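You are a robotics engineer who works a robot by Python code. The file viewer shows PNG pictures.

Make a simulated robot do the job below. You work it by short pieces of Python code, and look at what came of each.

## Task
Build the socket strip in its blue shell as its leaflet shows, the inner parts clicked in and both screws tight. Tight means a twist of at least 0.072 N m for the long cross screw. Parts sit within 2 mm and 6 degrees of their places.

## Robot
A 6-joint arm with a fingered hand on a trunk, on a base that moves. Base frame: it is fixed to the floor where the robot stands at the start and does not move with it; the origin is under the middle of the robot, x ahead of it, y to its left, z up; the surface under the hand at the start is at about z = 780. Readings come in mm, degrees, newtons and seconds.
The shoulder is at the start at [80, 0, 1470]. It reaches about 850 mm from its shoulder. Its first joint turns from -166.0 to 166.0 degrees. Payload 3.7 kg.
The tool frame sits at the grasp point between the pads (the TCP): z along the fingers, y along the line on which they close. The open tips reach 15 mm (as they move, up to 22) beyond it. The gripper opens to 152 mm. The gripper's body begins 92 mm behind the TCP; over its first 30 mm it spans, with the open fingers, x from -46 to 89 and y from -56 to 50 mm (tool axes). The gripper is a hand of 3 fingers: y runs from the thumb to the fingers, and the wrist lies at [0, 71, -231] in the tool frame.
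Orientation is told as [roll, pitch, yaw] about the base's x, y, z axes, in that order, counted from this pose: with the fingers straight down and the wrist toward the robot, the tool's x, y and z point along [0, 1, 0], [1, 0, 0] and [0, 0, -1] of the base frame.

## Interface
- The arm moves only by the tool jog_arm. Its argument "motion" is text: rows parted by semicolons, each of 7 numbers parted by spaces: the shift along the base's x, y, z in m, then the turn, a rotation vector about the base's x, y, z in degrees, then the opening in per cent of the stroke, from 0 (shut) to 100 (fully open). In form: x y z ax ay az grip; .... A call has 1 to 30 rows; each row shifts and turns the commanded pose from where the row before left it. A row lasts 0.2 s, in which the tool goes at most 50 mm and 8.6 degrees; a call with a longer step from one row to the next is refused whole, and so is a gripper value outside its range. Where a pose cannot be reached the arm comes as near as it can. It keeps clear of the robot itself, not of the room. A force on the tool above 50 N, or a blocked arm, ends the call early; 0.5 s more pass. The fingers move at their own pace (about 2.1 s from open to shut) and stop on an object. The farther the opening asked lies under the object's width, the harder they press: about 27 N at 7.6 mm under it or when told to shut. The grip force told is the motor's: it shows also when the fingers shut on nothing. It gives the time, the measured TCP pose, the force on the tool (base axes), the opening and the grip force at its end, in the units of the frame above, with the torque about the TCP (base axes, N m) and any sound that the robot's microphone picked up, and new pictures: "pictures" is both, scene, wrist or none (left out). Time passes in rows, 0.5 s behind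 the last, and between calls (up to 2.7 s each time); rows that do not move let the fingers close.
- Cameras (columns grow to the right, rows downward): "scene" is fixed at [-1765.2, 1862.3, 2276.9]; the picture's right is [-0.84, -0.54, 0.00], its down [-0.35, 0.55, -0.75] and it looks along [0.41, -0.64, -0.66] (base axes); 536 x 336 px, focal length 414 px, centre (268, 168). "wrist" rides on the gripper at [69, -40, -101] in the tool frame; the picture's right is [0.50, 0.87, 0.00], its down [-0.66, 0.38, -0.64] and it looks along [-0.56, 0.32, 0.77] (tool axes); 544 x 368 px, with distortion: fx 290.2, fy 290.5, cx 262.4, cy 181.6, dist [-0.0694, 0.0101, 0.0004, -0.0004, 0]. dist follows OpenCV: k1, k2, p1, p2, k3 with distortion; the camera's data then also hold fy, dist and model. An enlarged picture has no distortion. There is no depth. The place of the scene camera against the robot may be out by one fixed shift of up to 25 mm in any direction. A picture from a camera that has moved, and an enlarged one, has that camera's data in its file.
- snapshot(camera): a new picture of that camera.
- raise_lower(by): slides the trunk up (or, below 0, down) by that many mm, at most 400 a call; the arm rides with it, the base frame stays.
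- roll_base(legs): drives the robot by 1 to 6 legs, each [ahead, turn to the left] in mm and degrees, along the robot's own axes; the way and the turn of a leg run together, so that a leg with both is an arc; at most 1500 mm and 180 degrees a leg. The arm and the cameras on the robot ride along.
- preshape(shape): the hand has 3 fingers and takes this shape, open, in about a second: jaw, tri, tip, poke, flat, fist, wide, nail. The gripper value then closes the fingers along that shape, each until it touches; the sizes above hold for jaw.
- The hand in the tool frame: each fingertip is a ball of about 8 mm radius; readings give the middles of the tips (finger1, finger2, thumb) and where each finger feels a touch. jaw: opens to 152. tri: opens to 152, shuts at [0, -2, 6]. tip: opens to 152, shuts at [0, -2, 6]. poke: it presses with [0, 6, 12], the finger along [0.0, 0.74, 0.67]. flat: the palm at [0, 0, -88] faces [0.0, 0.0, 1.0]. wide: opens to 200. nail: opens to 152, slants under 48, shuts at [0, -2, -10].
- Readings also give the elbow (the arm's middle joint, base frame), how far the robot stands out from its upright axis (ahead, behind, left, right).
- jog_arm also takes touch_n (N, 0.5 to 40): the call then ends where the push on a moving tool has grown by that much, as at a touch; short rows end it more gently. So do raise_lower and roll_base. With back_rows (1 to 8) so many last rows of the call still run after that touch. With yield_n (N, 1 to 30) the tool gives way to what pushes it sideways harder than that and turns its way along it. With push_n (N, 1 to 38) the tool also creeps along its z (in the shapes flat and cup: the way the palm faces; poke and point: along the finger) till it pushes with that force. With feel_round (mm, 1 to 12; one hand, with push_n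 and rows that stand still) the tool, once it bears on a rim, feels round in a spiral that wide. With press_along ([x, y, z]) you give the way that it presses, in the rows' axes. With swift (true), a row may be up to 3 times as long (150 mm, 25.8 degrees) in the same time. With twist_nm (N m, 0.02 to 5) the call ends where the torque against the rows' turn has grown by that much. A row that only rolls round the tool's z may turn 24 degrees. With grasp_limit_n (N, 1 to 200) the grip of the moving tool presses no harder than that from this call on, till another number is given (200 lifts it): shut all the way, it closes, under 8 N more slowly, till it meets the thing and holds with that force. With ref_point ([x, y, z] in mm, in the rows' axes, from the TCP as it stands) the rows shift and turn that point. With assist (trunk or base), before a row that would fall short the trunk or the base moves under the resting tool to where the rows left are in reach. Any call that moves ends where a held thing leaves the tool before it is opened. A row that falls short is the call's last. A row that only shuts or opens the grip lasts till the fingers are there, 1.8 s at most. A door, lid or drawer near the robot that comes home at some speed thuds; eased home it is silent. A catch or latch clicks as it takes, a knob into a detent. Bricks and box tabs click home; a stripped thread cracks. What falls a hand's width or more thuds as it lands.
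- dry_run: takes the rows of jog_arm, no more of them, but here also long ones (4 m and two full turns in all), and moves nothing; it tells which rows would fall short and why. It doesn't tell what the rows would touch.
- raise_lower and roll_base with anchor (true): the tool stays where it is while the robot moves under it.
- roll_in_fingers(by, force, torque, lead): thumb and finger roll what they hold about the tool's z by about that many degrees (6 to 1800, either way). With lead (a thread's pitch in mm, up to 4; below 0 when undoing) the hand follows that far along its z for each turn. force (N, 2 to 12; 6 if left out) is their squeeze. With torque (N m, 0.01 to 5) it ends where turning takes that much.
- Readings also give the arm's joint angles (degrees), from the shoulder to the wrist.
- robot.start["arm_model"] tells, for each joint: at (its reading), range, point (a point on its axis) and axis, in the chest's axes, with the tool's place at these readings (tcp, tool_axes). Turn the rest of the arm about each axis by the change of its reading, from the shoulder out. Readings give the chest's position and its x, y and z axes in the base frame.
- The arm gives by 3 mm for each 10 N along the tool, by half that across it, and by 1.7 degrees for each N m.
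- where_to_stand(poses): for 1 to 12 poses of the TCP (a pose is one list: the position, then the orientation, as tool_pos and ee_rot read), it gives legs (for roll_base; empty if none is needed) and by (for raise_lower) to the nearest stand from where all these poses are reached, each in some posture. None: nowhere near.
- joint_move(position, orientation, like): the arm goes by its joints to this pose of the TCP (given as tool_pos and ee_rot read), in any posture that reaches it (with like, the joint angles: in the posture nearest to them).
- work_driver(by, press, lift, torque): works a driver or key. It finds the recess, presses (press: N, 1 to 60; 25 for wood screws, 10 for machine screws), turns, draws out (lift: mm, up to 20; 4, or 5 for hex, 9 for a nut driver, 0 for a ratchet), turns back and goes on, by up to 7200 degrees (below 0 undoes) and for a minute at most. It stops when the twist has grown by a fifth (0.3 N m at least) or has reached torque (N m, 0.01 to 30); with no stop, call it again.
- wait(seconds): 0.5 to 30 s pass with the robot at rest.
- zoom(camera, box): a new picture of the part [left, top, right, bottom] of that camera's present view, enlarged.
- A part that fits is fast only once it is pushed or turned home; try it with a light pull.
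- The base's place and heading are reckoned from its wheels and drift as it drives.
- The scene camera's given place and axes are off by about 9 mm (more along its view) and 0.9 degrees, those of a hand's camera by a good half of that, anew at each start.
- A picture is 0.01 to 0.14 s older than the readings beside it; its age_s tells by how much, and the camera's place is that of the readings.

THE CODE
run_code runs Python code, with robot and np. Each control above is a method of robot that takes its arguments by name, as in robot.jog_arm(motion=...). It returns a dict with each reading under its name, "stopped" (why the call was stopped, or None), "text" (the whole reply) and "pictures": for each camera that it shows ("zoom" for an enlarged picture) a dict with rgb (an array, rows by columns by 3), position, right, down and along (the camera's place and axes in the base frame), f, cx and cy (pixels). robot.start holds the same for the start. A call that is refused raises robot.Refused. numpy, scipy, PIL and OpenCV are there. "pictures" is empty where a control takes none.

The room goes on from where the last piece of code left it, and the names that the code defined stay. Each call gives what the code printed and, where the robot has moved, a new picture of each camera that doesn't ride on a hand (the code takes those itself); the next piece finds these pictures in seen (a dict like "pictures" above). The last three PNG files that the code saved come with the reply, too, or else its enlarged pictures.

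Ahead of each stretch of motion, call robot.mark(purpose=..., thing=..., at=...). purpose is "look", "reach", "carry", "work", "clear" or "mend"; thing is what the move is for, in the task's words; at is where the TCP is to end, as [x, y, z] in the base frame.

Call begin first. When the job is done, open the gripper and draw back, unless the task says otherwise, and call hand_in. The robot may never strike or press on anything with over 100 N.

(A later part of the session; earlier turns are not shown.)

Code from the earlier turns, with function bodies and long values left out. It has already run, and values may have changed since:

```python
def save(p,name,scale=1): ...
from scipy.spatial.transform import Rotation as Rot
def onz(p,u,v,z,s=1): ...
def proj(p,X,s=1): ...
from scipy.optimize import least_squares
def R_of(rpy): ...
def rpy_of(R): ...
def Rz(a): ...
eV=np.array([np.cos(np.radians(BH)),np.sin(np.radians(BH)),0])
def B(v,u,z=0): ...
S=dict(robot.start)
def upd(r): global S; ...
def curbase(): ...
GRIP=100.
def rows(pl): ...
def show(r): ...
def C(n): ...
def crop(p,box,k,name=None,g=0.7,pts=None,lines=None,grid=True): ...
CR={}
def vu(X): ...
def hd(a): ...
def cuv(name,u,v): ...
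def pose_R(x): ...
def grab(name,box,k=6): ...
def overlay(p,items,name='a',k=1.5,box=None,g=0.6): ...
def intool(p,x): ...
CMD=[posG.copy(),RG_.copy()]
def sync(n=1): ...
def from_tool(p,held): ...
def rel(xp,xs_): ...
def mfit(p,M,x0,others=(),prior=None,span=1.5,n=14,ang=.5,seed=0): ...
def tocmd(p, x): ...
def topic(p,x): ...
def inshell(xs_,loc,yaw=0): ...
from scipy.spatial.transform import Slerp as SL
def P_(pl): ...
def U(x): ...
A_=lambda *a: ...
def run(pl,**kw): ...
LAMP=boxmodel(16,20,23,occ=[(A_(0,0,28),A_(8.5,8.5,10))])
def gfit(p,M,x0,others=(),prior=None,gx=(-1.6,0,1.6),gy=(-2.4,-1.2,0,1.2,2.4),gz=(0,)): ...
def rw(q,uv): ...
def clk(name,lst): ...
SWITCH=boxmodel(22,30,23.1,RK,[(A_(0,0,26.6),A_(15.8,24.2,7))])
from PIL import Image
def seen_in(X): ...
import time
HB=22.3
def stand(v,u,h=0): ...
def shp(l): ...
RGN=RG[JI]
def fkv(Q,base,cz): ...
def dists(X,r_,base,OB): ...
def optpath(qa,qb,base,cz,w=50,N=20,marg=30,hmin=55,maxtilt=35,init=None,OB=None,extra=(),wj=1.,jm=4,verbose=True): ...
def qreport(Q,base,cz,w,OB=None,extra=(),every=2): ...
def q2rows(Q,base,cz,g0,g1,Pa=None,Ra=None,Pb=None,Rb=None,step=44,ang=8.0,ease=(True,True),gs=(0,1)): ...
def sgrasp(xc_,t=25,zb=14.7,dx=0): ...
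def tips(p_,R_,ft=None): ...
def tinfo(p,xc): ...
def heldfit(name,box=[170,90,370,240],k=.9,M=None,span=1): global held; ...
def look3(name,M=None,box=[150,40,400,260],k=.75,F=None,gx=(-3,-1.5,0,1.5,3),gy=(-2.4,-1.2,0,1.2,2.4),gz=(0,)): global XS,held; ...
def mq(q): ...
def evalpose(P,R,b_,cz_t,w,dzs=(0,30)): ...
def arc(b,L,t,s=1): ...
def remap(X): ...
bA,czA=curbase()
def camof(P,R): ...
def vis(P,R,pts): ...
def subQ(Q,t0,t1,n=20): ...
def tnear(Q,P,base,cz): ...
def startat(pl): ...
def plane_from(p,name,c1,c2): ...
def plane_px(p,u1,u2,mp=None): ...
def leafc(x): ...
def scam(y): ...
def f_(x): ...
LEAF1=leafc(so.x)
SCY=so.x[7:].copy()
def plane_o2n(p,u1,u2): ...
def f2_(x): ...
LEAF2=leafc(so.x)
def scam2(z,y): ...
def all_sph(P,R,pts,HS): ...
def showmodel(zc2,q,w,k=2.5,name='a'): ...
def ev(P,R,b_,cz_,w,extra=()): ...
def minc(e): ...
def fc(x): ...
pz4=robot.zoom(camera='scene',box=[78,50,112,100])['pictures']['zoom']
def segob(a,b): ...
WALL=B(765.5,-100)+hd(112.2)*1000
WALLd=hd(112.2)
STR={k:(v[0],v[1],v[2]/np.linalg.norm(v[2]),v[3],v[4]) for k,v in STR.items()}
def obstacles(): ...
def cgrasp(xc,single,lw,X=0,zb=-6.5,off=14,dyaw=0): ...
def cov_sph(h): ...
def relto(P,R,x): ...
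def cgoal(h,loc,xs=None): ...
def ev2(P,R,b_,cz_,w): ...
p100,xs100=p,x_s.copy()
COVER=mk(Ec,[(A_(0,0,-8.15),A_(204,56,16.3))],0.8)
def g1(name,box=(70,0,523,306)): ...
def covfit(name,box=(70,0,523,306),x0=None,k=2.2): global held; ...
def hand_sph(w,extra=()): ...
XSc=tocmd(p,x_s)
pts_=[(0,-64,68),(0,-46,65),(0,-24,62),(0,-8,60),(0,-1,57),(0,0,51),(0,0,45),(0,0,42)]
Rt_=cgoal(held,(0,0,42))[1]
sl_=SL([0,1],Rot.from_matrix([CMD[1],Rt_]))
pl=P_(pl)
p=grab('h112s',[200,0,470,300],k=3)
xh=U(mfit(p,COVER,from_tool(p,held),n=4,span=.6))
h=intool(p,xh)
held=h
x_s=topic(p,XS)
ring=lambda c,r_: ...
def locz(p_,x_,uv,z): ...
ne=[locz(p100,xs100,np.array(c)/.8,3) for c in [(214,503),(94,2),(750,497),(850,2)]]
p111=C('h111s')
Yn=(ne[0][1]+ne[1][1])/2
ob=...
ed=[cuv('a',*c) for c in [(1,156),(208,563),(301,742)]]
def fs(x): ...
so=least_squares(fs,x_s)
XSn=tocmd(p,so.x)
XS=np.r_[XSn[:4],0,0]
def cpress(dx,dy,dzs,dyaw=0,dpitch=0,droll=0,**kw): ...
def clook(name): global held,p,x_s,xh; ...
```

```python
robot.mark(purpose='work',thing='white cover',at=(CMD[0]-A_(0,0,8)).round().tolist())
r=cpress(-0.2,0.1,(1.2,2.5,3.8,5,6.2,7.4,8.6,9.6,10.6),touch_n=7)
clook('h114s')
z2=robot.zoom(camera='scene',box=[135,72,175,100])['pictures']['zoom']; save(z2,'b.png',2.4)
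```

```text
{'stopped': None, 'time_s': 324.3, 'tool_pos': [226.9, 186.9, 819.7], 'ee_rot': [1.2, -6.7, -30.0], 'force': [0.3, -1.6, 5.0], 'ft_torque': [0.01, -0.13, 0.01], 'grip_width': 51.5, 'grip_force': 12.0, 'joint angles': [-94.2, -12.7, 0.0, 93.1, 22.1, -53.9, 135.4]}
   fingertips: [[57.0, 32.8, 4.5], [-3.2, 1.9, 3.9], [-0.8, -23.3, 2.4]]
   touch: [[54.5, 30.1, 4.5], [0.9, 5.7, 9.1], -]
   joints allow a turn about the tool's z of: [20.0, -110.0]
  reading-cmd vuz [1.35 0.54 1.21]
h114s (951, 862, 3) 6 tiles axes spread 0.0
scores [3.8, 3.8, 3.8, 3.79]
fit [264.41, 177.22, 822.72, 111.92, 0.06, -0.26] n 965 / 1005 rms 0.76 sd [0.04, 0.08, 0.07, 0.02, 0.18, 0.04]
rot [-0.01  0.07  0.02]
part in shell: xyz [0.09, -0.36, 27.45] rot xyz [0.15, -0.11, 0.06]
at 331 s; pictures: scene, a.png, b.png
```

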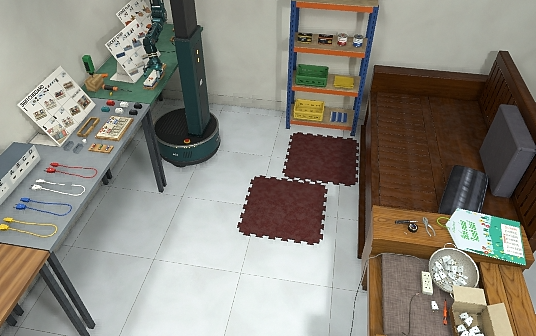

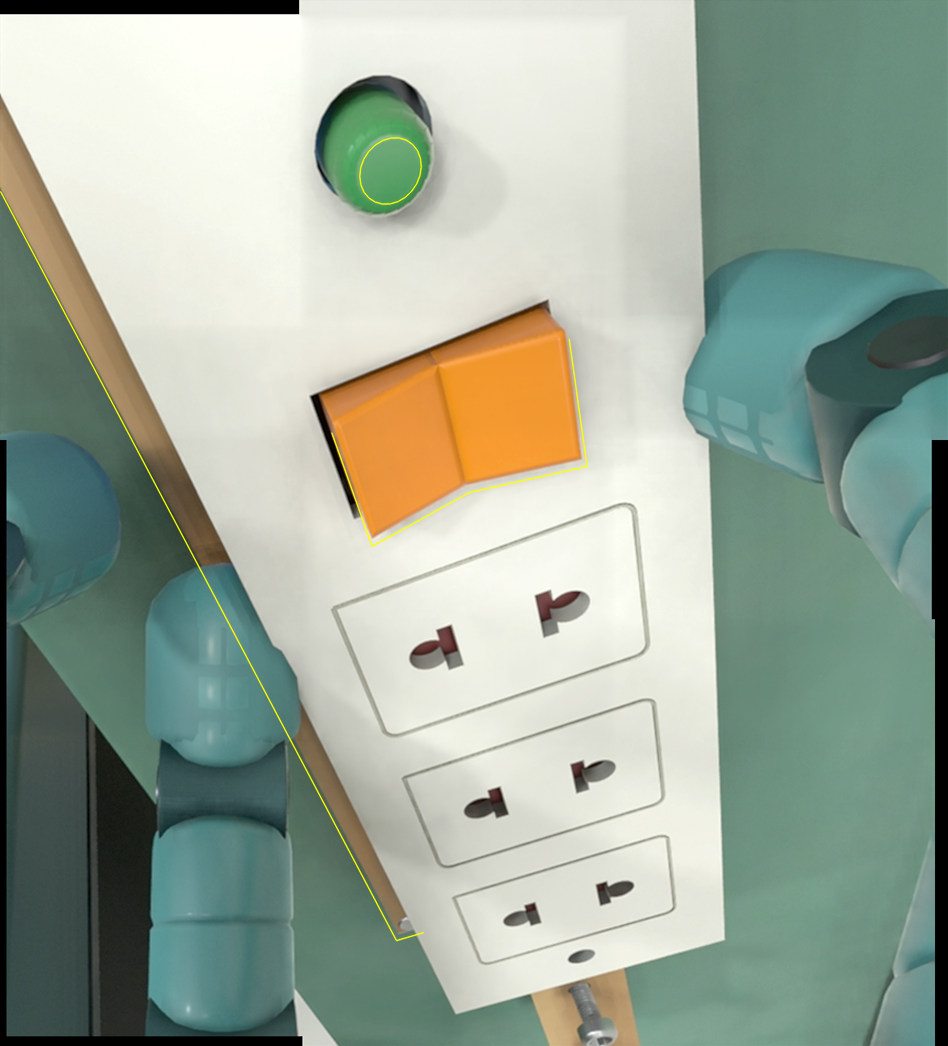

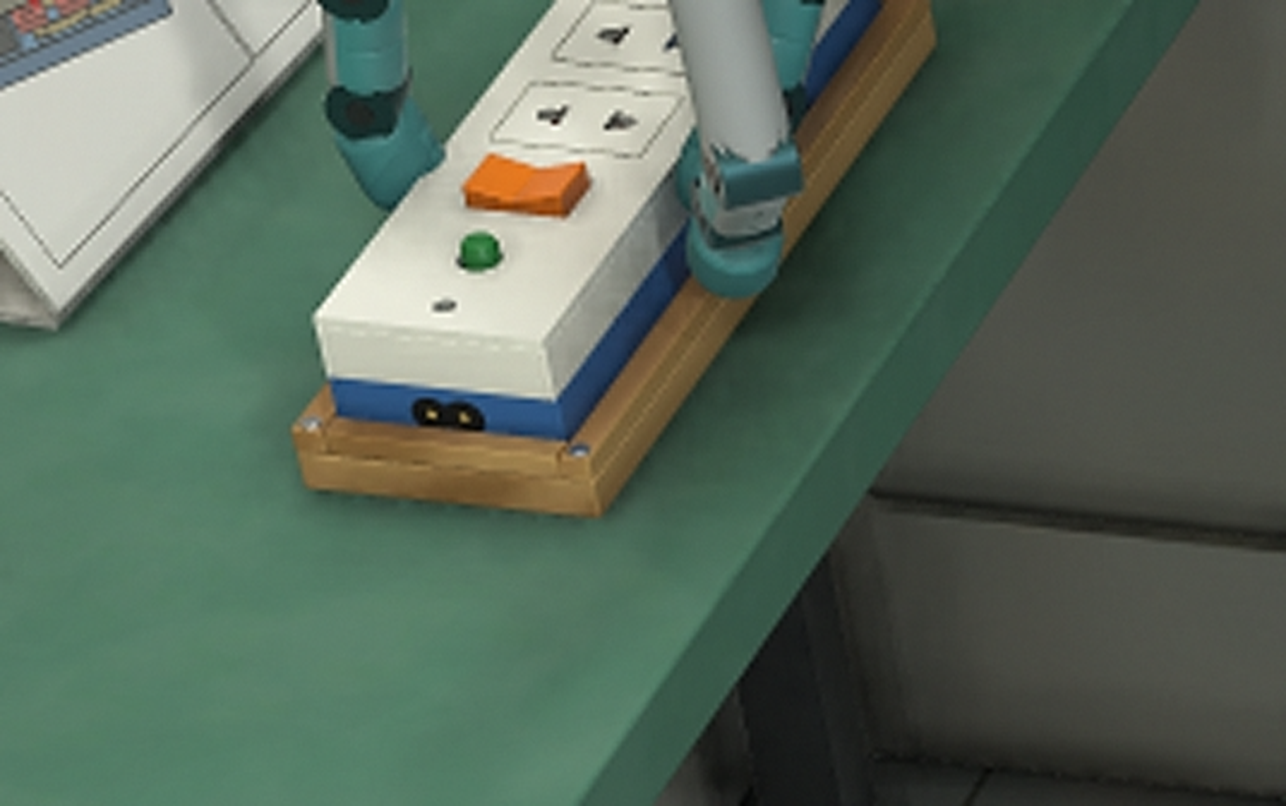

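```python
crop(scam2(pz4,SCY),(0,0,536,336),2.6,None); CR['d']=CR[None]; pd=CR['d'][0]
for n,c in [('blk b1',(561,708)),('blk b2',(733,727)),('blk b3',(859,585))]: print(n,vu(onz(pd,*cuv('d',*c),781.5)))
b1=onz(pd,*cuv('d',733,727),781.5); zz=np.linspace(820,880,121); uv=proj(pd,np.array([[b1[0],b1[1],z] for z in zz])); e=np.linalg.norm(uv-cuv('d',683,569),axis=1); ZB=zz[e.argmin()]; print('block top',ZB,e.min())
for n,c in [('t1',(511,551)),('t2',(683,569)),('t3',(813,425)),('hole',(662,487))]: print(n,vu(onz(pd,*cuv('d',*c),ZB)))
H=onz(pd,*cuv('d',662,487),ZB); zz=np.linspace(850,1050,401); uv=proj(pd,np.array([[H[0],H[1],z] for z in zz]))
for n,c in [('plus',(539,110)),('chuck bottom',(641,437)),('body bottom',(621,372))]:
    e=np.linalg.norm(uv-cuv('d',*c),axis=1); print(n,zz[e.argmin()],'off px',e.min()*2.6, 'px/mm',pd['f']*2.6/np.linalg.norm(H-pd['position']))
ZT=zz[np.linalg.norm(uv-cuv('d',539,110),axis=1).argmin()]
for c in [(467,139),(520,85),(619,92),(573,151)]: print(vu(onz(pd,*cuv('d',*c),ZT-1)))
for n,c,z in [('leaf3 TR',(95,276),1046)]: print(n,vu(onz(pd,*cuv('d',*c),z)))
z5=robot.zoom(camera='scene',box=[80,52,104,88])['pictures']['zoom']; im=Image.fromarray(z5['rgb']).crop((150,0,386,336)).resize((236*3,336*3),Image.LANCZOS); im.save('a.png')
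z6=robot.zoom(camera='scene',box=[0,40,260,210])['pictures']['zoom']; save(z6,'b.png',2.4)
```

```text
blk b1 [708.61 268.31 781.5 ]
blk b2 [637.53 269.49 781.5 ]
blk b3 [638.21 162.41 781.5 ]
block top 850.0 0.40819919401818305
t1 [707.77 268.69 850.  ]
t2 [637.98 269.51 850.  ]
t3 [639.93 159.41 850.  ]
hole [674.65 214.06 850.  ]
plus 1006.5 off px 6.221997456032233 px/mm 2.359046573743249
chuck bottom 872.0 off px 5.31125279520626 px/mm 2.359046573743249
body bottom 899.5 off px 5.239212983853934 px/mm 2.359046573743249
[ 692.31  239.42 1005.5 ]
[ 694.13  196.42 1005.5 ]
[ 655.63  195.05 1005.5 ]
[ 649.89  241.15 1005.5 ]
leaf3 TR [ 716.94  426.79 1046.  ]
at 334 s; pictures: a.png, b.png
```

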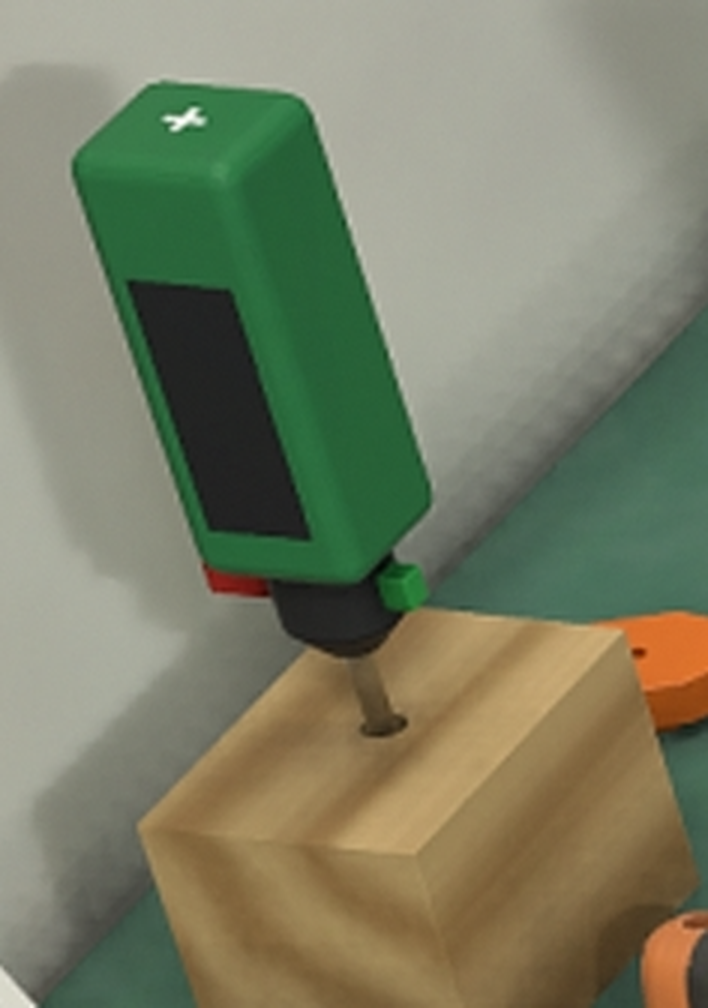

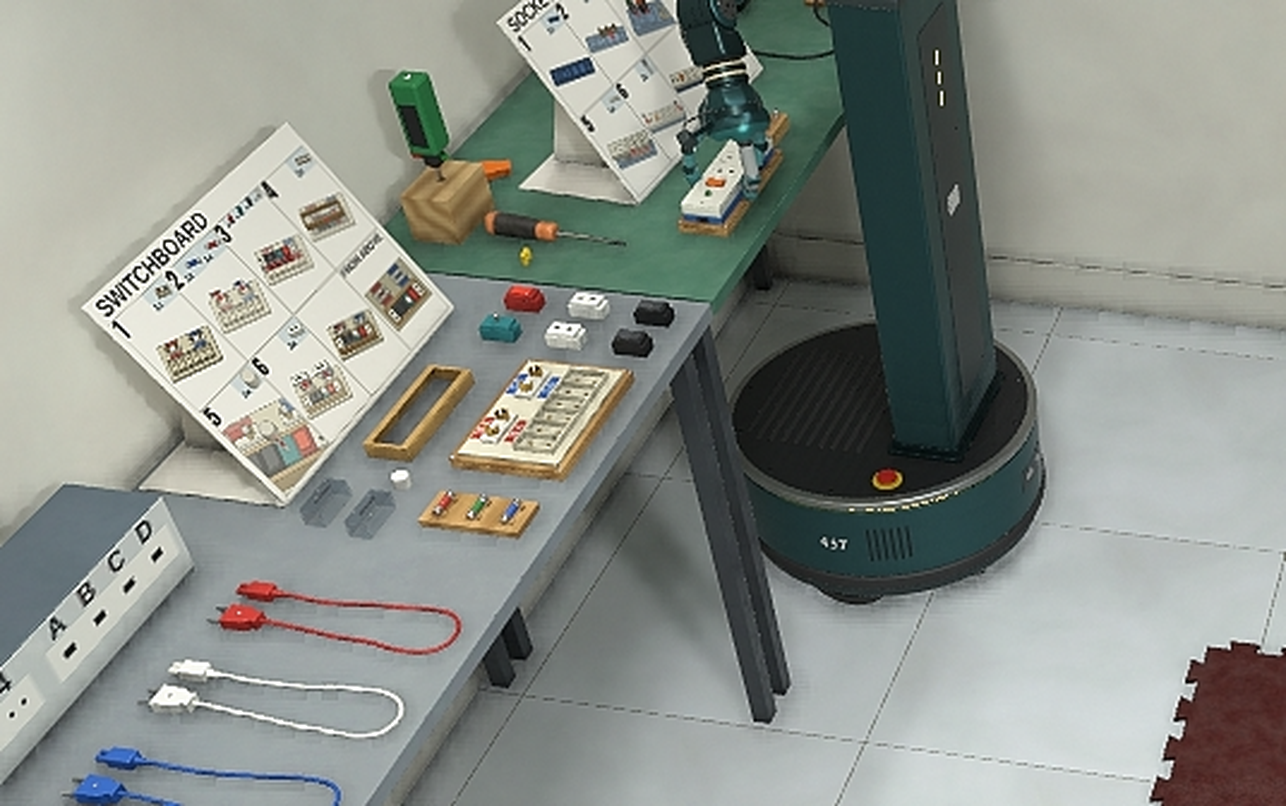

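```python
DRV=B(674,214,850); a,e1,e2,l1,l2=LEAF1
LEAF3=(B(565,857,785),hd(HB-90),hd(HB)*np.sin(np.radians(30.2))+A_(0,0,np.cos(np.radians(30.2))),430,302)
def obstacles(): return {'leaf1':LEAF1,'leaf2':LEAF2,'leaf3':LEAF3,'wall':(WALL+[0,0,700],-WALLd,np.array([0,0,1.]),2000,1000),**STR}
OB_=obstacles()
# screws in the shell frame from two views
def rays_shell(p_,x_,uv): R=pose_R(x_); o,d=rw(p_,uv); return R.T@(o-x_[:3]),R.T@d
def tri_l(L):
    A=sum(np.eye(3)-np.outer(d,d) for o,d in L); b=sum((np.eye(3)-np.outer(d,d))@o for o,d in L); X=np.linalg.solve(A,b); return X,[round(float(np.linalg.norm(np.cross(X-o,d))),2) for o,d in L]
crop(p100,(520,860,700,1170),3.2,'a',g=.8)
TG={'s1':shp([-151,0,124]),'s2':shp([-187,0,124]),'hA':shp([92,0,145]),'hB':shp([-92,0,145])}
def fastik(P,R,b_,cz_,q0):
    q=np.array(q0,float)
    for it in range(25):
        Q=np.vstack([q,q+np.eye(6)*.01]); PP,RR,pts=fkv(Q,b_,cz_); E=np.c_[P-PP,200*Rot.from_matrix(R@RR.transpose(0,2,1)).as_rotvec()]
        if np.linalg.norm(E[0])<.05: return q,0.,pts[0]
        J=-(E[1:]-E[0]).T/.01; dq=np.linalg.solve(J.T@J+np.eye(6)*.02,J.T@E[0]); q=q+dq*min(1,25/np.abs(dq).max())
    return q,float(np.linalg.norm(E[0])),pts[0]
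def seedq(P,R,b_):
    wr=P+R@A_(0,71,-231); sh=np.array(b_[:2])+80*hd(b_[2])[:2]; az=np.degrees(np.arctan2(wr[1]-sh[1],wr[0]-sh[0]));phi=(rpy_of(R)[2]-az+180)%360-180
    return [-((az-b_[2]+180)%360-180),0,100,-35*np.sin(np.radians(phi)),-85,-phi*.95]
def mgn(P,R,b_,cz_):
    q,e,pts=fastik(P,R,b_,cz_,seedq(P,R,b_))
    if e>.5: return -99,q
    nm,X,r_=all_sph(P[None],R[None],pts[None],hand_sph(45)); Dd=dists(X,r_,b_,OB_)
    return min(np.min(q-RGN[:,0]),np.min(RGN[:,1]-q),q[2]-18,abs(q[4])-15,Dd['column'].min()/1.5,Dd['leaf1'].min()/1.5),q
Rd=R_of([0,0,HB+150]); Pd=B(674,223,920)
def rate(b_,cz_,czd=None):
    o={'drv':min(mgn(Pd+[0,0,dz],Rd,b_,czd or cz_)[0] for dz in (0,60))}
    for n,P in TG.items():
        o[n]=max((int(min(mgn(P+[0,0,dz],R_of([0,0,HB+y]),b_,cz_)[0] for dz in (-10,25))),y) for y in range(-180,180,30))
    return o
t0=time.time(); print(rate(bA,czA,czA-70),time.time()-t0)
for st in [(100,-100,30),(100,0,0),(60,60,0),(50,100,0),(0,200,0),(40,100,30),(60,20,30)]: print(st,rate(stand(*st),1478))
```

```text
{'drv': np.float64(16.712547947487238), 's1': (11, -90), 's2': (-8, -120), 'hA': (27, -60), 'hB': (11, -150)} 0.4057891368865967
(100, -100, 30) {'drv': -99, 's1': (15, -150), 's2': (17, -150), 'hA': (20, -150), 'hB': (0, -90)}
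(100, 0, 0) {'drv': np.float64(11.752581346023955), 's1': (14, -150), 's2': (18, -180), 'hA': (17, -180), 'hB': (-9, -120)}
(60, 60, 0) {'drv': -99, 's1': (22, -180), 's2': (26, -180), 'hA': (16, 150), 'hB': (11, -150)}
(50, 100, 0) {'drv': np.float64(6.207546689838399), 's1': (27, 90), 's2': (30, 90), 'hA': (4, 120), 'hB': (14, -180)}
(0, 200, 0) {'drv': -99, 's1': (37, 90), 's2': (34, 90), 'hA': (12, 120), 'hB': (29, -180)}
(40, 100, 30) {'drv': -99, 's1': (33, 90), 's2': (37, 90), 'hA': (13, -120), 'hB': (24, 90)}
(60, 20, 30) {'drv': -99, 's1': (25, 90), 's2': (27, 90), 'hA': (7, -90), 'hB': (17, -150)}
at 334 s; pictures: a.png
```

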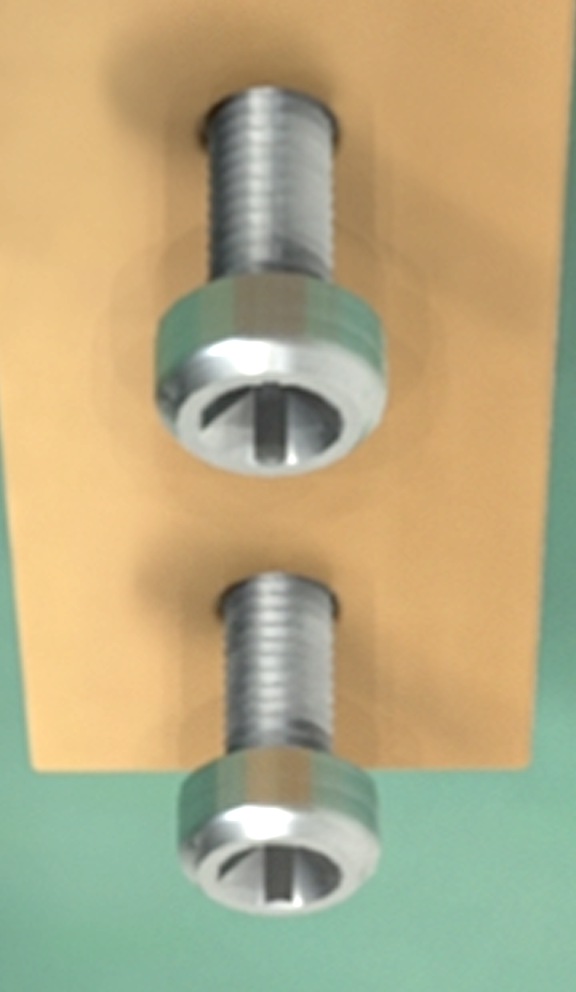

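```python
z6c=scam2(z6,SCY); LEGS=[onz(z6c,(c[0]+.5)/2.4-.5,(c[1]+.5)/2.4-.5,0) for c in [(763,716),(779,689)]]; print([vu(l) for l in LEGS], vu(onz(z6c,884/2.4,585/2.4,0)))
res=[];t0=time.time()
for v in (-40,10,60,110):
    for u in (-120,-40,40,120,200,280):
        for h in (-30,0,30,60):
            b_=stand(v,u,h)
            if min(np.linalg.norm(l[:2]-np.array(b_[:2])) for l in LEGS)<268+28+20: continue
            d=max((min(mgn(Pd+[0,0,dz],Rd,b_,c)[0] for dz in (0,25)),c) for c in (1420,1380,1340))
            if d[0]<10: continue
            o=rate(b_,1478); o['drv']=(int(d[0]),d[1]); res.append((min(x[0] for x in o.values()),(v,u,h),o))
res.sort(key=lambda x:-x[0]); print(time.time()-t0); [print(x) for x in res[:14]]
```

```text
[array([290.95, 367.14,   0.  ]), array([287.36, 302.98,   0.  ])] [196.52  25.58   0.  ]
15.300537347793579
(19, (10, 120, -30), {'drv': (19, 1340), 's1': (30, -180), 's2': (34, -180), 'hA': (22, 150), 'hB': (21, -150)})
(18, (10, 120, 30), {'drv': (32, 1340), 's1': (34, 90), 's2': (37, 90), 'hA': (18, 120), 'hB': (28, -180)})
(18, (60, -40, 60), {'drv': (20, 1340), 's1': (23, 120), 's2': (26, -180), 'hA': (18, -90), 'hB': (18, 120)})
(18, (60, 40, 60), {'drv': (36, 1340), 's1': (30, 90), 's2': (34, 90), 'hA': (18, -120), 'hB': (20, 120)})
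(17, (10, 40, 30), {'drv': (19, 1340), 's1': (30, -180), 's2': (34, -180), 'hA': (17, 150), 'hB': (21, 120)})
(15, (10, 120, 60), {'drv': (15, 1340), 's1': (35, 90), 's2': (39, 90), 'hA': (23, -150), 'hB': (32, -180)})
(14, (10, 40, 0), {'drv': (16, 1340), 's1': (21, 90), 's2': (28, -180), 'hA': (19, 150), 'hB': (14, -150)})
(13, (110, -120, 60), {'drv': (24, 1340), 's1': (17, -150), 's2': (19, -150), 'hA': (23, -90), 'hB': (13, -120)})
(13, (110, 40, 60), {'drv': (40, 1420), 's1': (26, 90), 's2': (29, 90), 'hA': (13, -120), 'hB': (18, 90)})
(11, (10, 120, 0), {'drv': (34, 1340), 's1': (33, -180), 's2': (34, 90), 'hA': (11, 120), 'hB': (23, -180)})
(10, (60, -40, 30), {'drv': (30, 1340), 's1': (22, -150), 's2': (21, -180), 'hA': (15, -90), 'hB': (10, -120)})
(9, (110, -40, 30), {'drv': (34, 1420), 's1': (16, -150), 's2': (18, -180), 'hA': (9, -60), 'hB': (10, -150)})
(9, (110, -40, 60), {'drv': (34, 1380), 's1': (21, 90), 's2': (20, 90), 'hA': (9, -90), 'hB': (13, -150)})
(8, (60, 40, 30), {'drv': (37, 1380), 's1': (26, 90), 's2': (29, 90), 'hA': (8, -90), 'hB': (16, 90)})
at 334 s; pictures: none, as the robot has not moved
```

```python
def rate2(b_,cz_):
    o={}
    for n,P in TG.items():
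        sh=np.array(b_[:2])+80*hd(b_[2])[:2]; az=np.degrees(np.arctan2(P[1]-sh[1],P[0]-sh[0])); best=(-99,0)
        for ph in (70,90,110,130,145):
            ms=[mgn(P+[0,0,dz],R_of([0,0,az+ph]),b_,cz_) for dz in (-10,25)]
            if ms[0][1][5]<0: best=max(best,(int(min(m[0] for m in ms)),int(az+ph-HB)))
        o[n]=best
    return o
def twoleg(b0_,b1_):
    best=None
    for th in np.arange(-30,70,5.):
        dh=b1_[2]-b0_[2]; c1=hd(b0_[2]+th/2)[:2]*np.sinc(np.radians(th)/2/np.pi); c2=hd(b0_[2]+th+(dh-th)/2)[:2]*np.sinc(np.radians(dh-th)/2/np.pi)
        if abs(np.cross(c1,c2))<.1: continue
        L=np.linalg.solve(np.c_[c1,c2],np.array(b1_[:2])-b0_[:2]); ok=True
        for s in np.linspace(0,1,8):
            for bb in (arc(b0_,L[0],th,s),arc(arc(b0_,L[0],th),L[1],dh-th,s)):
                h=np.radians(bb[2]-HB); v=bb[0]*eV[0]+bb[1]*eV[1]
                if v+max(125*abs(np.sin(h))-60*np.cos(h),125*abs(np.sin(h))-230*np.cos(h))>212 or min(np.linalg.norm(l[:2]-np.array(bb[:2])) for l in LEGS)<316: ok=False
        c=np.abs(L).sum()+2*(abs(th)+abs(dh-th))
        if ok and (best is None or c<best[0]): best=(int(c),[[round(float(L[0])),float(th)],[round(float(L[1])),round(float(dh-th),1)]])
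    return best
res=[];t0=time.time()
for v in (30,60,90,120):
    for u in (-160,-120,-80,-40,0,40):
        for h in (45,60,75,90):
            b_=stand(v,u,h); tl=twoleg(bA,b_)
            if tl is None: continue
            d=max((min(mgn(Pd+[0,0,dz],Rd,b_,c)[0] for dz in (0,25)),c) for c in (1400,1370,1340))
            if d[0]<10: continue
            o=rate2(b_,1478); o['drv']=(int(d[0]),d[1]); res.append((min(x[0] for x in o.values()),(v,u,h),o,tl))
res.sort(key=lambda x:-x[0]); print(time.time()-t0); [print(x) for x in res[:16]]
```

```text
10.790281295776367
(21, (60, 40, 75), {'s1': (33, 103), 's2': (30, 83), 'hA': (21, 139), 'hB': (24, 112), 'drv': (28, 1340)}, (918, [[-426, 0.0], [339, 76.7]]))
(20, (60, 0, 75), {'s1': (29, 109), 's2': (32, 104), 'hA': (22, 148), 'hB': (23, 105), 'drv': (20, 1340)}, (797, [[-375, 0.0], [269, 76.7]]))
(19, (30, 40, 60), {'s1': (33, 105), 's2': (34, 101), 'hA': (22, 141), 'hB': (24, 115), 'drv': (19, 1340)}, (1013, [[-481, -30.0], [289, 91.7]]))
(19, (60, -40, 60), {'s1': (25, 101), 's2': (28, 94), 'hA': (21, 161), 'hB': (19, 115), 'drv': (20, 1340)}, (698, [[-314, -30.0], [141, 91.7]]))
(18, (30, 0, 45), {'s1': (28, 97), 's2': (30, 106), 'hA': (19, 153), 'hB': (21, 109), 'drv': (18, 1340)}, (936, [[-466, -30.0], [258, 76.7]]))
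(16, (90, -80, 75), {'s1': (23, 107), 's2': (23, 114), 'hA': (24, 168), 'hB': (17, 123), 'drv': (16, 1340)}, (527, [[-242, 0.0], [132, 76.7]]))
(16, (90, -40, 75), {'s1': (23, 113), 's2': (25, 106), 'hA': (16, 160), 'hB': (18, 112), 'drv': (29, 1340)}, (648, [[-294, 0.0], [201, 76.7]]))
(12, (30, 40, 45), {'s1': (30, 105), 's2': (34, 100), 'hA': (12, 144), 'hB': (24, 101), 'drv': (28, 1340)}, (1142, [[-567, -30.0], [362, 76.7]]))
(11, (60, 0, 60), {'s1': (28, 93), 's2': (29, 102), 'hA': (11, 152), 'hB': (20, 105), 'drv': (31, 1340)}, (858, [[-390, -30.0], [225, 91.7]]))
(11, (90, 40, 75), {'s1': (30, 99), 's2': (25, 79), 'hA': (11, 141), 'hB': (20, 109), 'drv': (37, 1370)}, (891, [[-397, 0.0], [340, 76.7]]))
(10, (60, 0, 45), {'s1': (26, 93), 's2': (28, 87), 'hA': (10, 137), 'hB': (17, 106), 'drv': (34, 1340)}, (951, [[-457, -30.0], [281, 76.7]]))
(10, (60, 40, 60), {'s1': (30, 102), 's2': (34, 97), 'hA': (10, 122), 'hB': (23, 97), 'drv': (36, 1340)}, (1017, [[-467, -30.0], [308, 91.7]]))
(10, (90, -40, 60), {'s1': (22, 97), 's2': (25, 89), 'hA': (10, 144), 'hB': (15, 112), 'drv': (32, 1340)}, (701, [[-341, 0.0], [237, 61.7]]))
(10, (90, 0, 75), {'s1': (26, 105), 's2': (29, 100), 'hA': (10, 151), 'hB': (19, 102), 'drv': (34, 1340)}, (769, [[-346, 0.0], [271, 76.7]]))
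(9, (60, -40, 45), {'s1': (23, 102), 's2': (25, 94), 'hA': (15, 165), 'hB': (9, 97), 'drv': (27, 1340)}, (745, [[-356, -30.0], [177, 76.7]]))
(9, (60, 40, 45), {'s1': (28, 86), 's2': (31, 96), 'hA': (9, 127), 'hB': (20, 97), 'drv': (38, 1370)}, (1157, [[-559, -30.0], [385, 76.7]]))
at 334 s; pictures: none, as the robot has not moved
```

```python
c0=CMD[0].copy(); Rq=CMD[1].copy(); eYs=pose_R(XS)[:,1]
pl=P_([(c0,Rq,132/1.52),(c0+A_(0,0,4)-eYs*3,Rq,132/1.52),(c0+A_(0,0,18)-eYs*6,Rq,132/1.52),(c0+A_(0,0,40)-eYs*6,Rq,132/1.52),(c0+A_(0,0,62)-eYs*6,Rq,110/1.52),(c0+A_(0,0,75)-eYs*6,Rq,90/1.52)])
robot.mark(purpose='clear',thing='white cover',at=pl[-1][0].round().tolist())
r=run(pl)
p=grab('h115s',[150,0,420,260],k=4)
xh=gfit(p,COVER,inshell(topic(p,XS),(0,0,29.5)),gx=(-1.5,0,1.5),gy=(-1.5,0,1.5),gz=(-2,0,2)); overlay(p,[(COVER,xh)],'a',.9); print(tocmd(p,xh))
z2=robot.zoom(camera='scene',box=[135,66,175,98])['pictures']['zoom']; save(z2,'b.png',2.6)
```

```text
{'stopped': None, 'time_s': 337.1, 'tool_pos': [232.1, 187.9, 891.7], 'ee_rot': [1.0, -6.9, -30.0], 'force': [-0.1, -0.3, -0.4], 'ft_torque': [-0.04, 0.02, 0.0], 'grip_width': 100.1, 'grip_force': 3.3, 'joint angles': [-92.7, -14.9, 0.0, 110.8, 19.9, -69.1, 140.1]}
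   fingertips: [[48.5, 26.4, 6.7], [-48.7, 28.7, 5.8], [0.5, -57.2, 5.5]]
   joints allow a turn about the tool's z of: [20.0, -70.0]
  reading-cmd vuz [ 0.54 -0.47 -1.79]
h115s (1083, 1141, 3) 9 tiles axes spread 0.0
scores [4.2, 4.19, 4.16, 4.14, 4.12, 4.12, 4.11, 4.09]
fit [263.48, 178.25, 824.35, 112.23, -0.47, -0.13] n 1000 / 1057 rms 0.67 sd [0.04, 0.08, 0.13, 0.02, 0.24, 0.06]
[263.52 178.37 825.51 112.2   -0.52  -0.03]
at 337 s; pictures: scene, a.png, b.png
```

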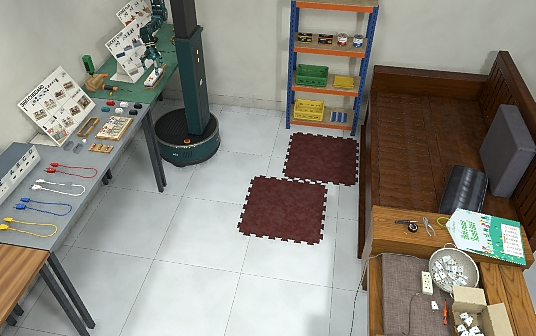

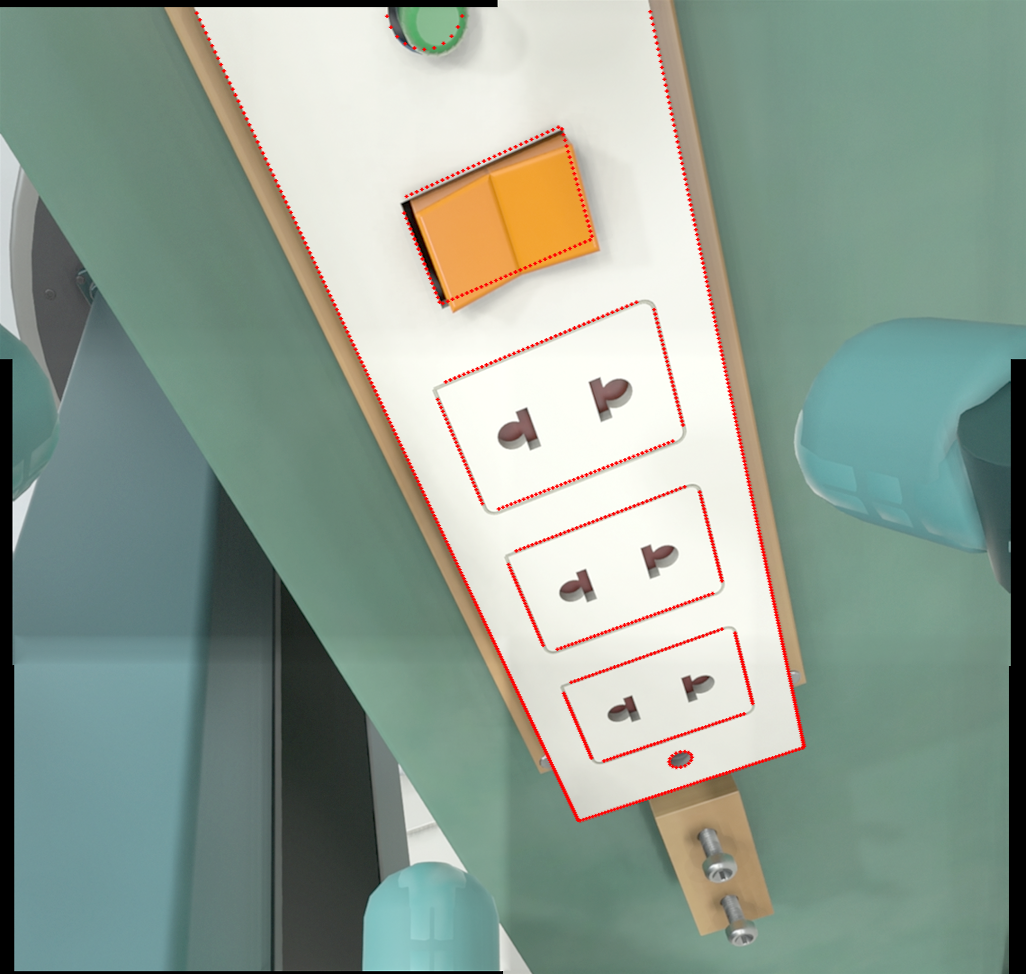

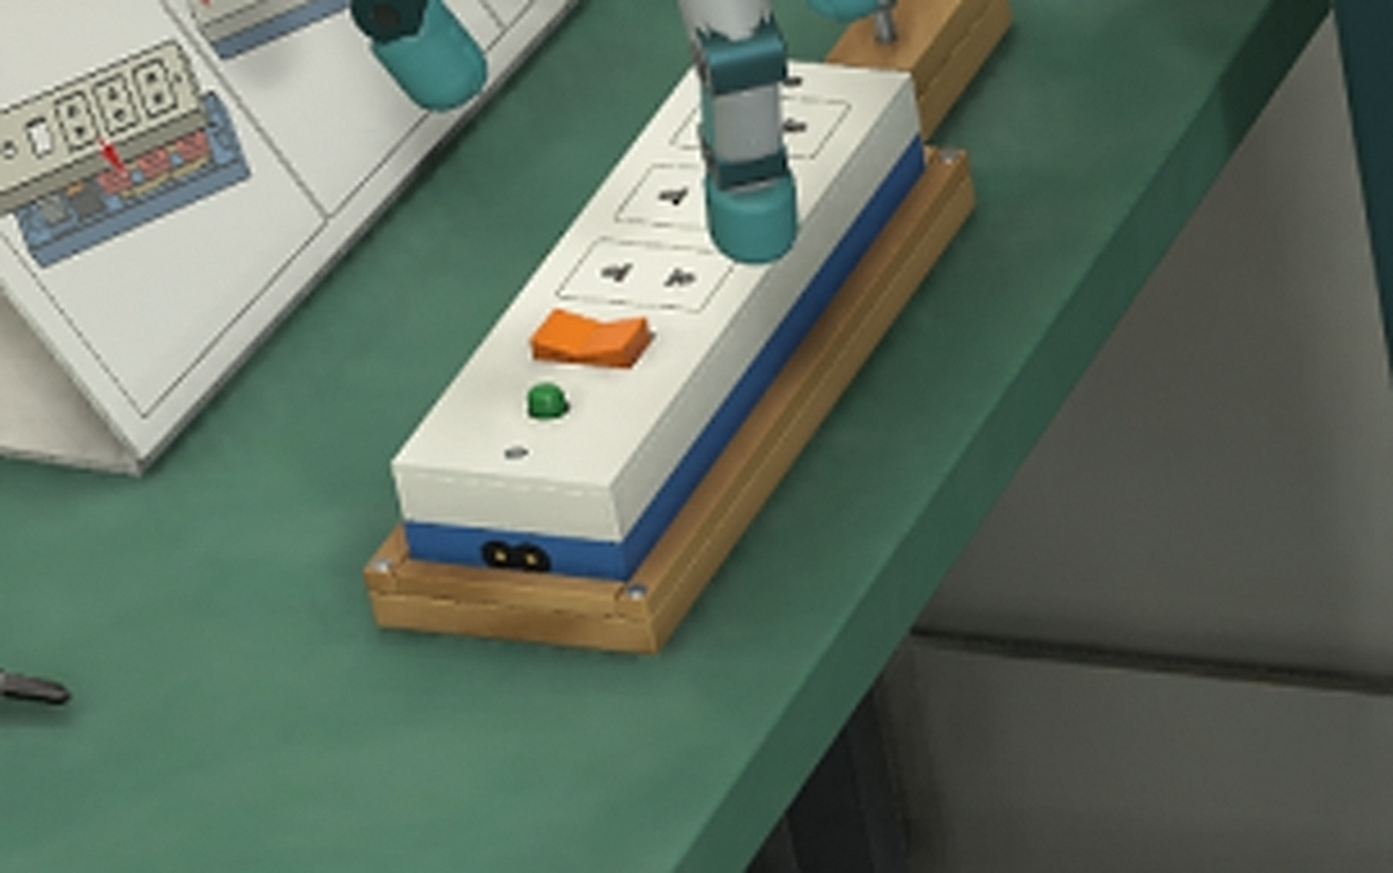

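```python
p115=p; xs115=inshell(xh,(0,0,-29.5)); xs115[4:]=[-.15,-.1]; xs115[:3]=xh[:3]-pose_R(xs115)@A_(0,0,29.5)
crop(p115,(740,890,880,1070),5,'a',g=.8); crop(p100,(520,860,700,1170),3.2,'b',g=.8)
bN=stand(85,-60,75); print(twoleg(bA,bN),rate2(bN,1478),[(c,[int(mgn(Pd+[0,0,dz],Rd,bN,c)[0]) for dz in (0,50,110)]) for c in (1400,1370,1340)])
def dry_at(P,R,b_,cz_):
    bc,cc_=curbase(); D_=Rz(bc[2]-b_[2]); P2=D_@(P-A_(b_[0],b_[1],cz_))+A_(bc[0],bc[1],cc_); R2=D_@R
    qb=fastik(P2,R2,bc,cc_,seedq(P2,R2,bc))[0]; qa=np.delete(S['joint angles'],2); Q=qa+(qb-qa)*np.linspace(0,1,25)[:,None]; Q[:,1]+=25*np.sin(np.linspace(0,np.pi,25)); Q[:,2]-=25*np.sin(np.linspace(0,np.pi,25))
    PP,RR,_=fkv(Q,bc,cc_); pl=P_([(a,b__,GRIP) for a,b__ in zip(PP[1:],RR[1:])]); t=robot.dry_run(motion='; '.join(rows(pl)))['text']; print(qb.round(),t[:300].replace('\n',' | '))
o=rate2(bN,1478)
for n,P in TG.items():
    for dz in (-10,25): dry_at(P+[0,0,dz],R_of([0,0,HB+o[n][1]]),bN,1478)
dry_at(Pd,Rd,bN,1350)
```

```text
(592, [[-273, 0.0], [166, 76.7]]) {'s1': (24, 103), 's2': (24, 110), 'hA': (23, 164), 'hB': (18, 117)} [(1400, [-99, 17, 30]), (1370, [9, 25, 30]), (1340, [20, 30, 26])]
[  85.  -18.  115.  -37.  -81. -113.] every row is in reach | fingertips at the last pose, as now bent (base frame): [[373.0, -207.0, 898.0], [442.0, -268.0, 898.0], [352.0, -300.0, 898.0]]
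[  85.  -18.  122.  -36.  -87. -117.] every row is in reach | fingertips at the last pose, as now bent (base frame): [[373.0, -207.0, 933.0], [442.0, -268.0, 933.0], [352.0, -300.0, 933.0]]
[  97.  -18.  115.  -30.  -71. -128.] every row is in reach | fingertips at the last pose, as now bent (base frame): [[338.0, -230.0, 898.0], [413.0, -282.0, 898.0], [328.0, -325.0, 898.0]]
[  97.  -17.  122.  -29.  -77. -132.] every row is in reach | fingertips at the last pose, as now bent (base frame): [[338.0, -230.0, 933.0], [413.0, -282.0, 933.0], [328.0, -325.0, 933.0]]
[  26.  -15.  117.  -36.  -84. -117.] every row is in reach | fingertips at the last pose, as now bent (base frame): [[537.0, -107.0, 919.0], [623.0, -76.0, 919.0], [608.0, -171.0, 919.0]]
[  26.  -14.  124.  -36.  -91. -122.] every row is in reach | fingertips at the last pose, as now bent (base frame): [[537.0, -107.0, 954.0], [623.0, -76.0, 954.0], [608.0, -171.0, 954.0]]
[  69.  -21.  122.  -37.  -85. -113.] every row is in reach | fingertips at the last pose, as now bent (base frame): [[410.0, -179.0, 919.0], [491.0, -221.0, 919.0], [412.0, -274.0, 919.0]]
[  69.  -20.  129.  -37.  -92. -118.] every row is in reach | fingertips at the last pose, as now bent (base frame): [[410.0, -179.0, 954.0], [491.0, -220.0, 954.0], [411.0, -274.0, 954.0]]
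[  50.   55.   36.  -34.  -69. -118.] every row is in reach | fingertips at the last pose, as now bent (base frame): [[806.0, -350.0, 1037.0], [896.0, -341.0, 1037.0], [859.0, -430.0, 1037.0]]
at 337 s; pictures: scene, a.png, b.png
```

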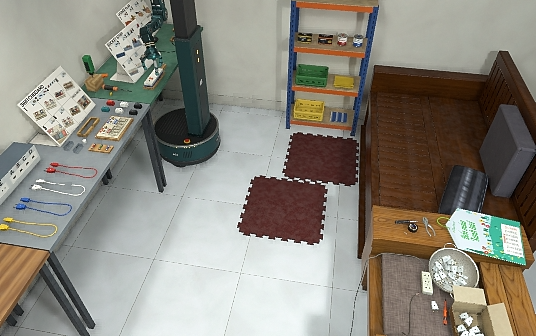

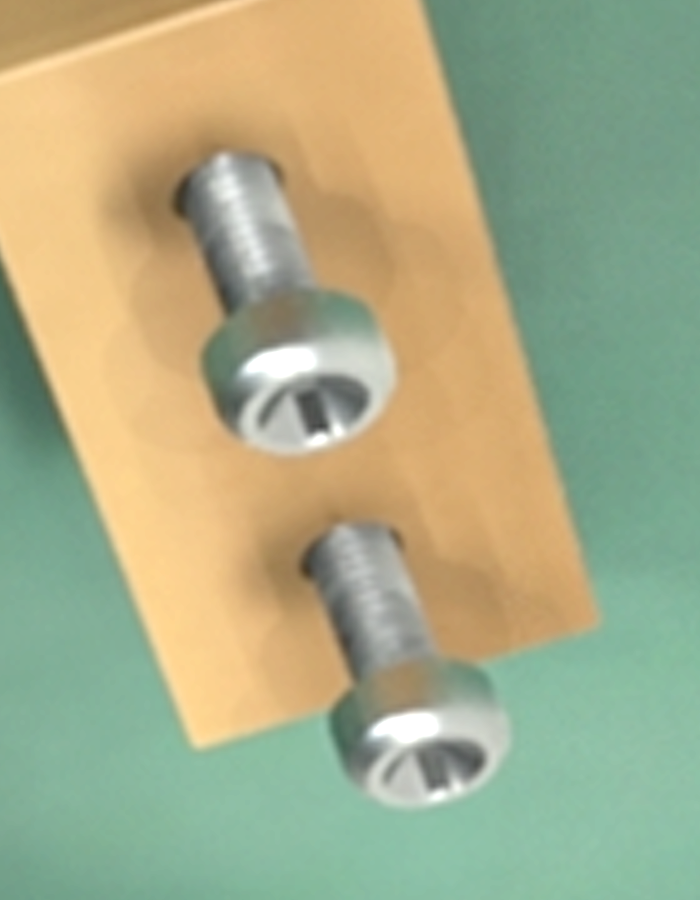

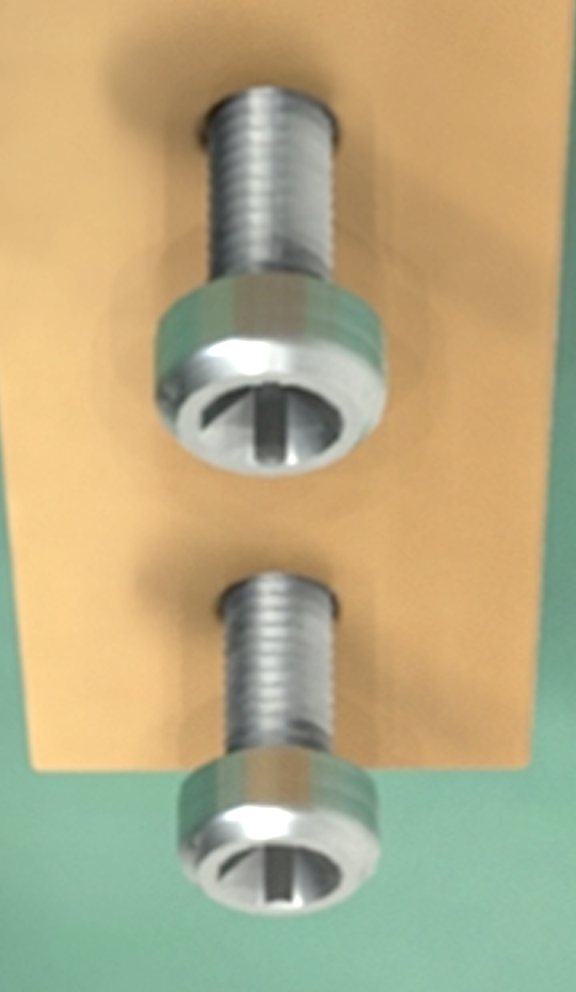

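```python
SL_={}
for n,ca,cb in [('s1',(303,411),(271,424)),('s2',(431,767),(281,872)),('b1',(230,192),(269,130)),('b2',(352,556),(279,603)),('cA',(194,748),(33,770)),('cB',(602,625),(530,765))]:
    X,e=tri_l([rays_shell(p115,xs115,cuv('a',*ca)),rays_shell(p100,xs100,cuv('b',*cb))]); SL_[n]=X; print(n,X.round(2),e)
o,d=rays_shell(p100,xs100,cuv('b',271,424)); dist=np.linalg.norm(SL_['s1']-o)*(d@(pose_R(xs100).T@p100['along'])); print('head dia',(388-155)/3.2*dist/p100['f'],'shank',(335-208)/3.2*dist/p100['f']*1.05,'recess',(343-200)/3.2*dist/p100['f'])
XS_A=np.r_[xs115[:2],794.6,112.15,0,0]; print(XS_A)
robot.mark(purpose='reach',thing='electric screwdriver',at=Pd.round().tolist())
r=upd(robot.roll_base(legs=[[-273,0],[166,76.7]])); show(r); print(S['robot x, y, heading'],curbase(),bN); sync()
```

```text
s1 [-129.64    0.07   37.99] [0.17, 0.17]
s2 [-158.03   -0.11   40.04] [0.15, 0.15]
b1 [-123.44   -0.1    30.01] [0.36, 0.36]
b2 [-148.03   -0.06   34.04] [0.06, 0.06]
cA [-170.32   10.35   28.14] [0.04, 0.04]
cB [-149.43   -9.52   40.46] [0.3, 0.3]
head dia 7.9565974149294565 shank 4.553700709359842 recess 4.8832336065876065
[263.53 178.32 794.6  112.15   0.     0.  ]
{'stopped': None, 'time_s': 342.5, 'tool_pos': [-146.8, 9.2, 892.2], 'ee_rot': [1.0, -6.8, 43.4], 'force': [-0.7, 0.2, -0.1], 'ft_torque': [0.02, 0.02, -0.01], 'grip_width': 89.8, 'grip_force': 0.1, 'joint angles': [-92.7, -14.8, 0.0, 110.9, 19.8, -69.3, 140.2]}
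   fingertips: [[46.5, 27.2, 5.7], [-46.0, 27.0, 6.3], [0.4, -52.8, 6.7]]
[101.4, -21.8, 93.8] ((np.float64(102.61955999999999), np.float64(-17.006240000000002), np.float64(93.97948185617773)), np.float64(1475.0)) (np.float64(101.41019563453179), np.float64(-23.2588095431815), 97.3)
at 342 s; pictures: scene
```

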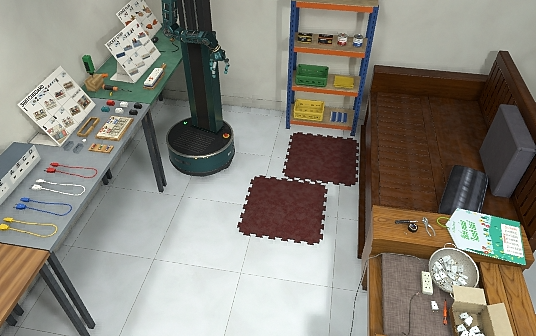

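```python
for n,cb in [('b1',(269,130)),('b2',(279,603)),('cA',(33,770)),('cB',(530,765))]: SL_[n]=locz(p100,xs100,cuv('b',*cb),8.6); print(n,SL_[n].round(1))
for n,ca in [('b1',(230,192)),('b2',(352,556))]: print(n,locz(p115,xs115,cuv('a',*ca),8.6).round(1))
for n,b_,cb in [('s1','b1',(271,424)),('s2','b2',(281,872))]:
    o,d=rays_shell(p100,xs100,cuv('b',*cb)); SL_[n]=o+d*(SL_[b_][0]-o[0])/d[0]; print(n,SL_[n].round(1))
z7=robot.zoom(camera='scene',box=[155,0,265,85])['pictures']['zoom']; z7c=scam2(z7,SCY)
bB,czB=curbase(); qn=np.delete(S['joint angles'],2); L=[]
for bb,col in ((bB,(255,255,0)),(bN,(255,0,0))):
    P,R,pts=fkv(qn,bb,czB); T=tips(P[0],R[0]); L+=[(np.array([T[0],T[1],T[2],T[0]]),col),(pts[0,1:5],col)]
crop(z7c,(0,0,536,336),2.5,'a',g=.8,lines=L)
```

```text
b1 [-152.8    0.4    8.6]
b2 [-188.9    0.3    8.6]
cA [-204.1   12.3    8.6]
cB [-203.9  -11.7    8.6]
b1 [-152.7   -1.1    8.6]
b2 [-188.5   -1.     8.6]
s1 [-152.8    0.3   22.8]
s2 [-188.9    0.2   22.8]
at 342 s; pictures: a.png
```

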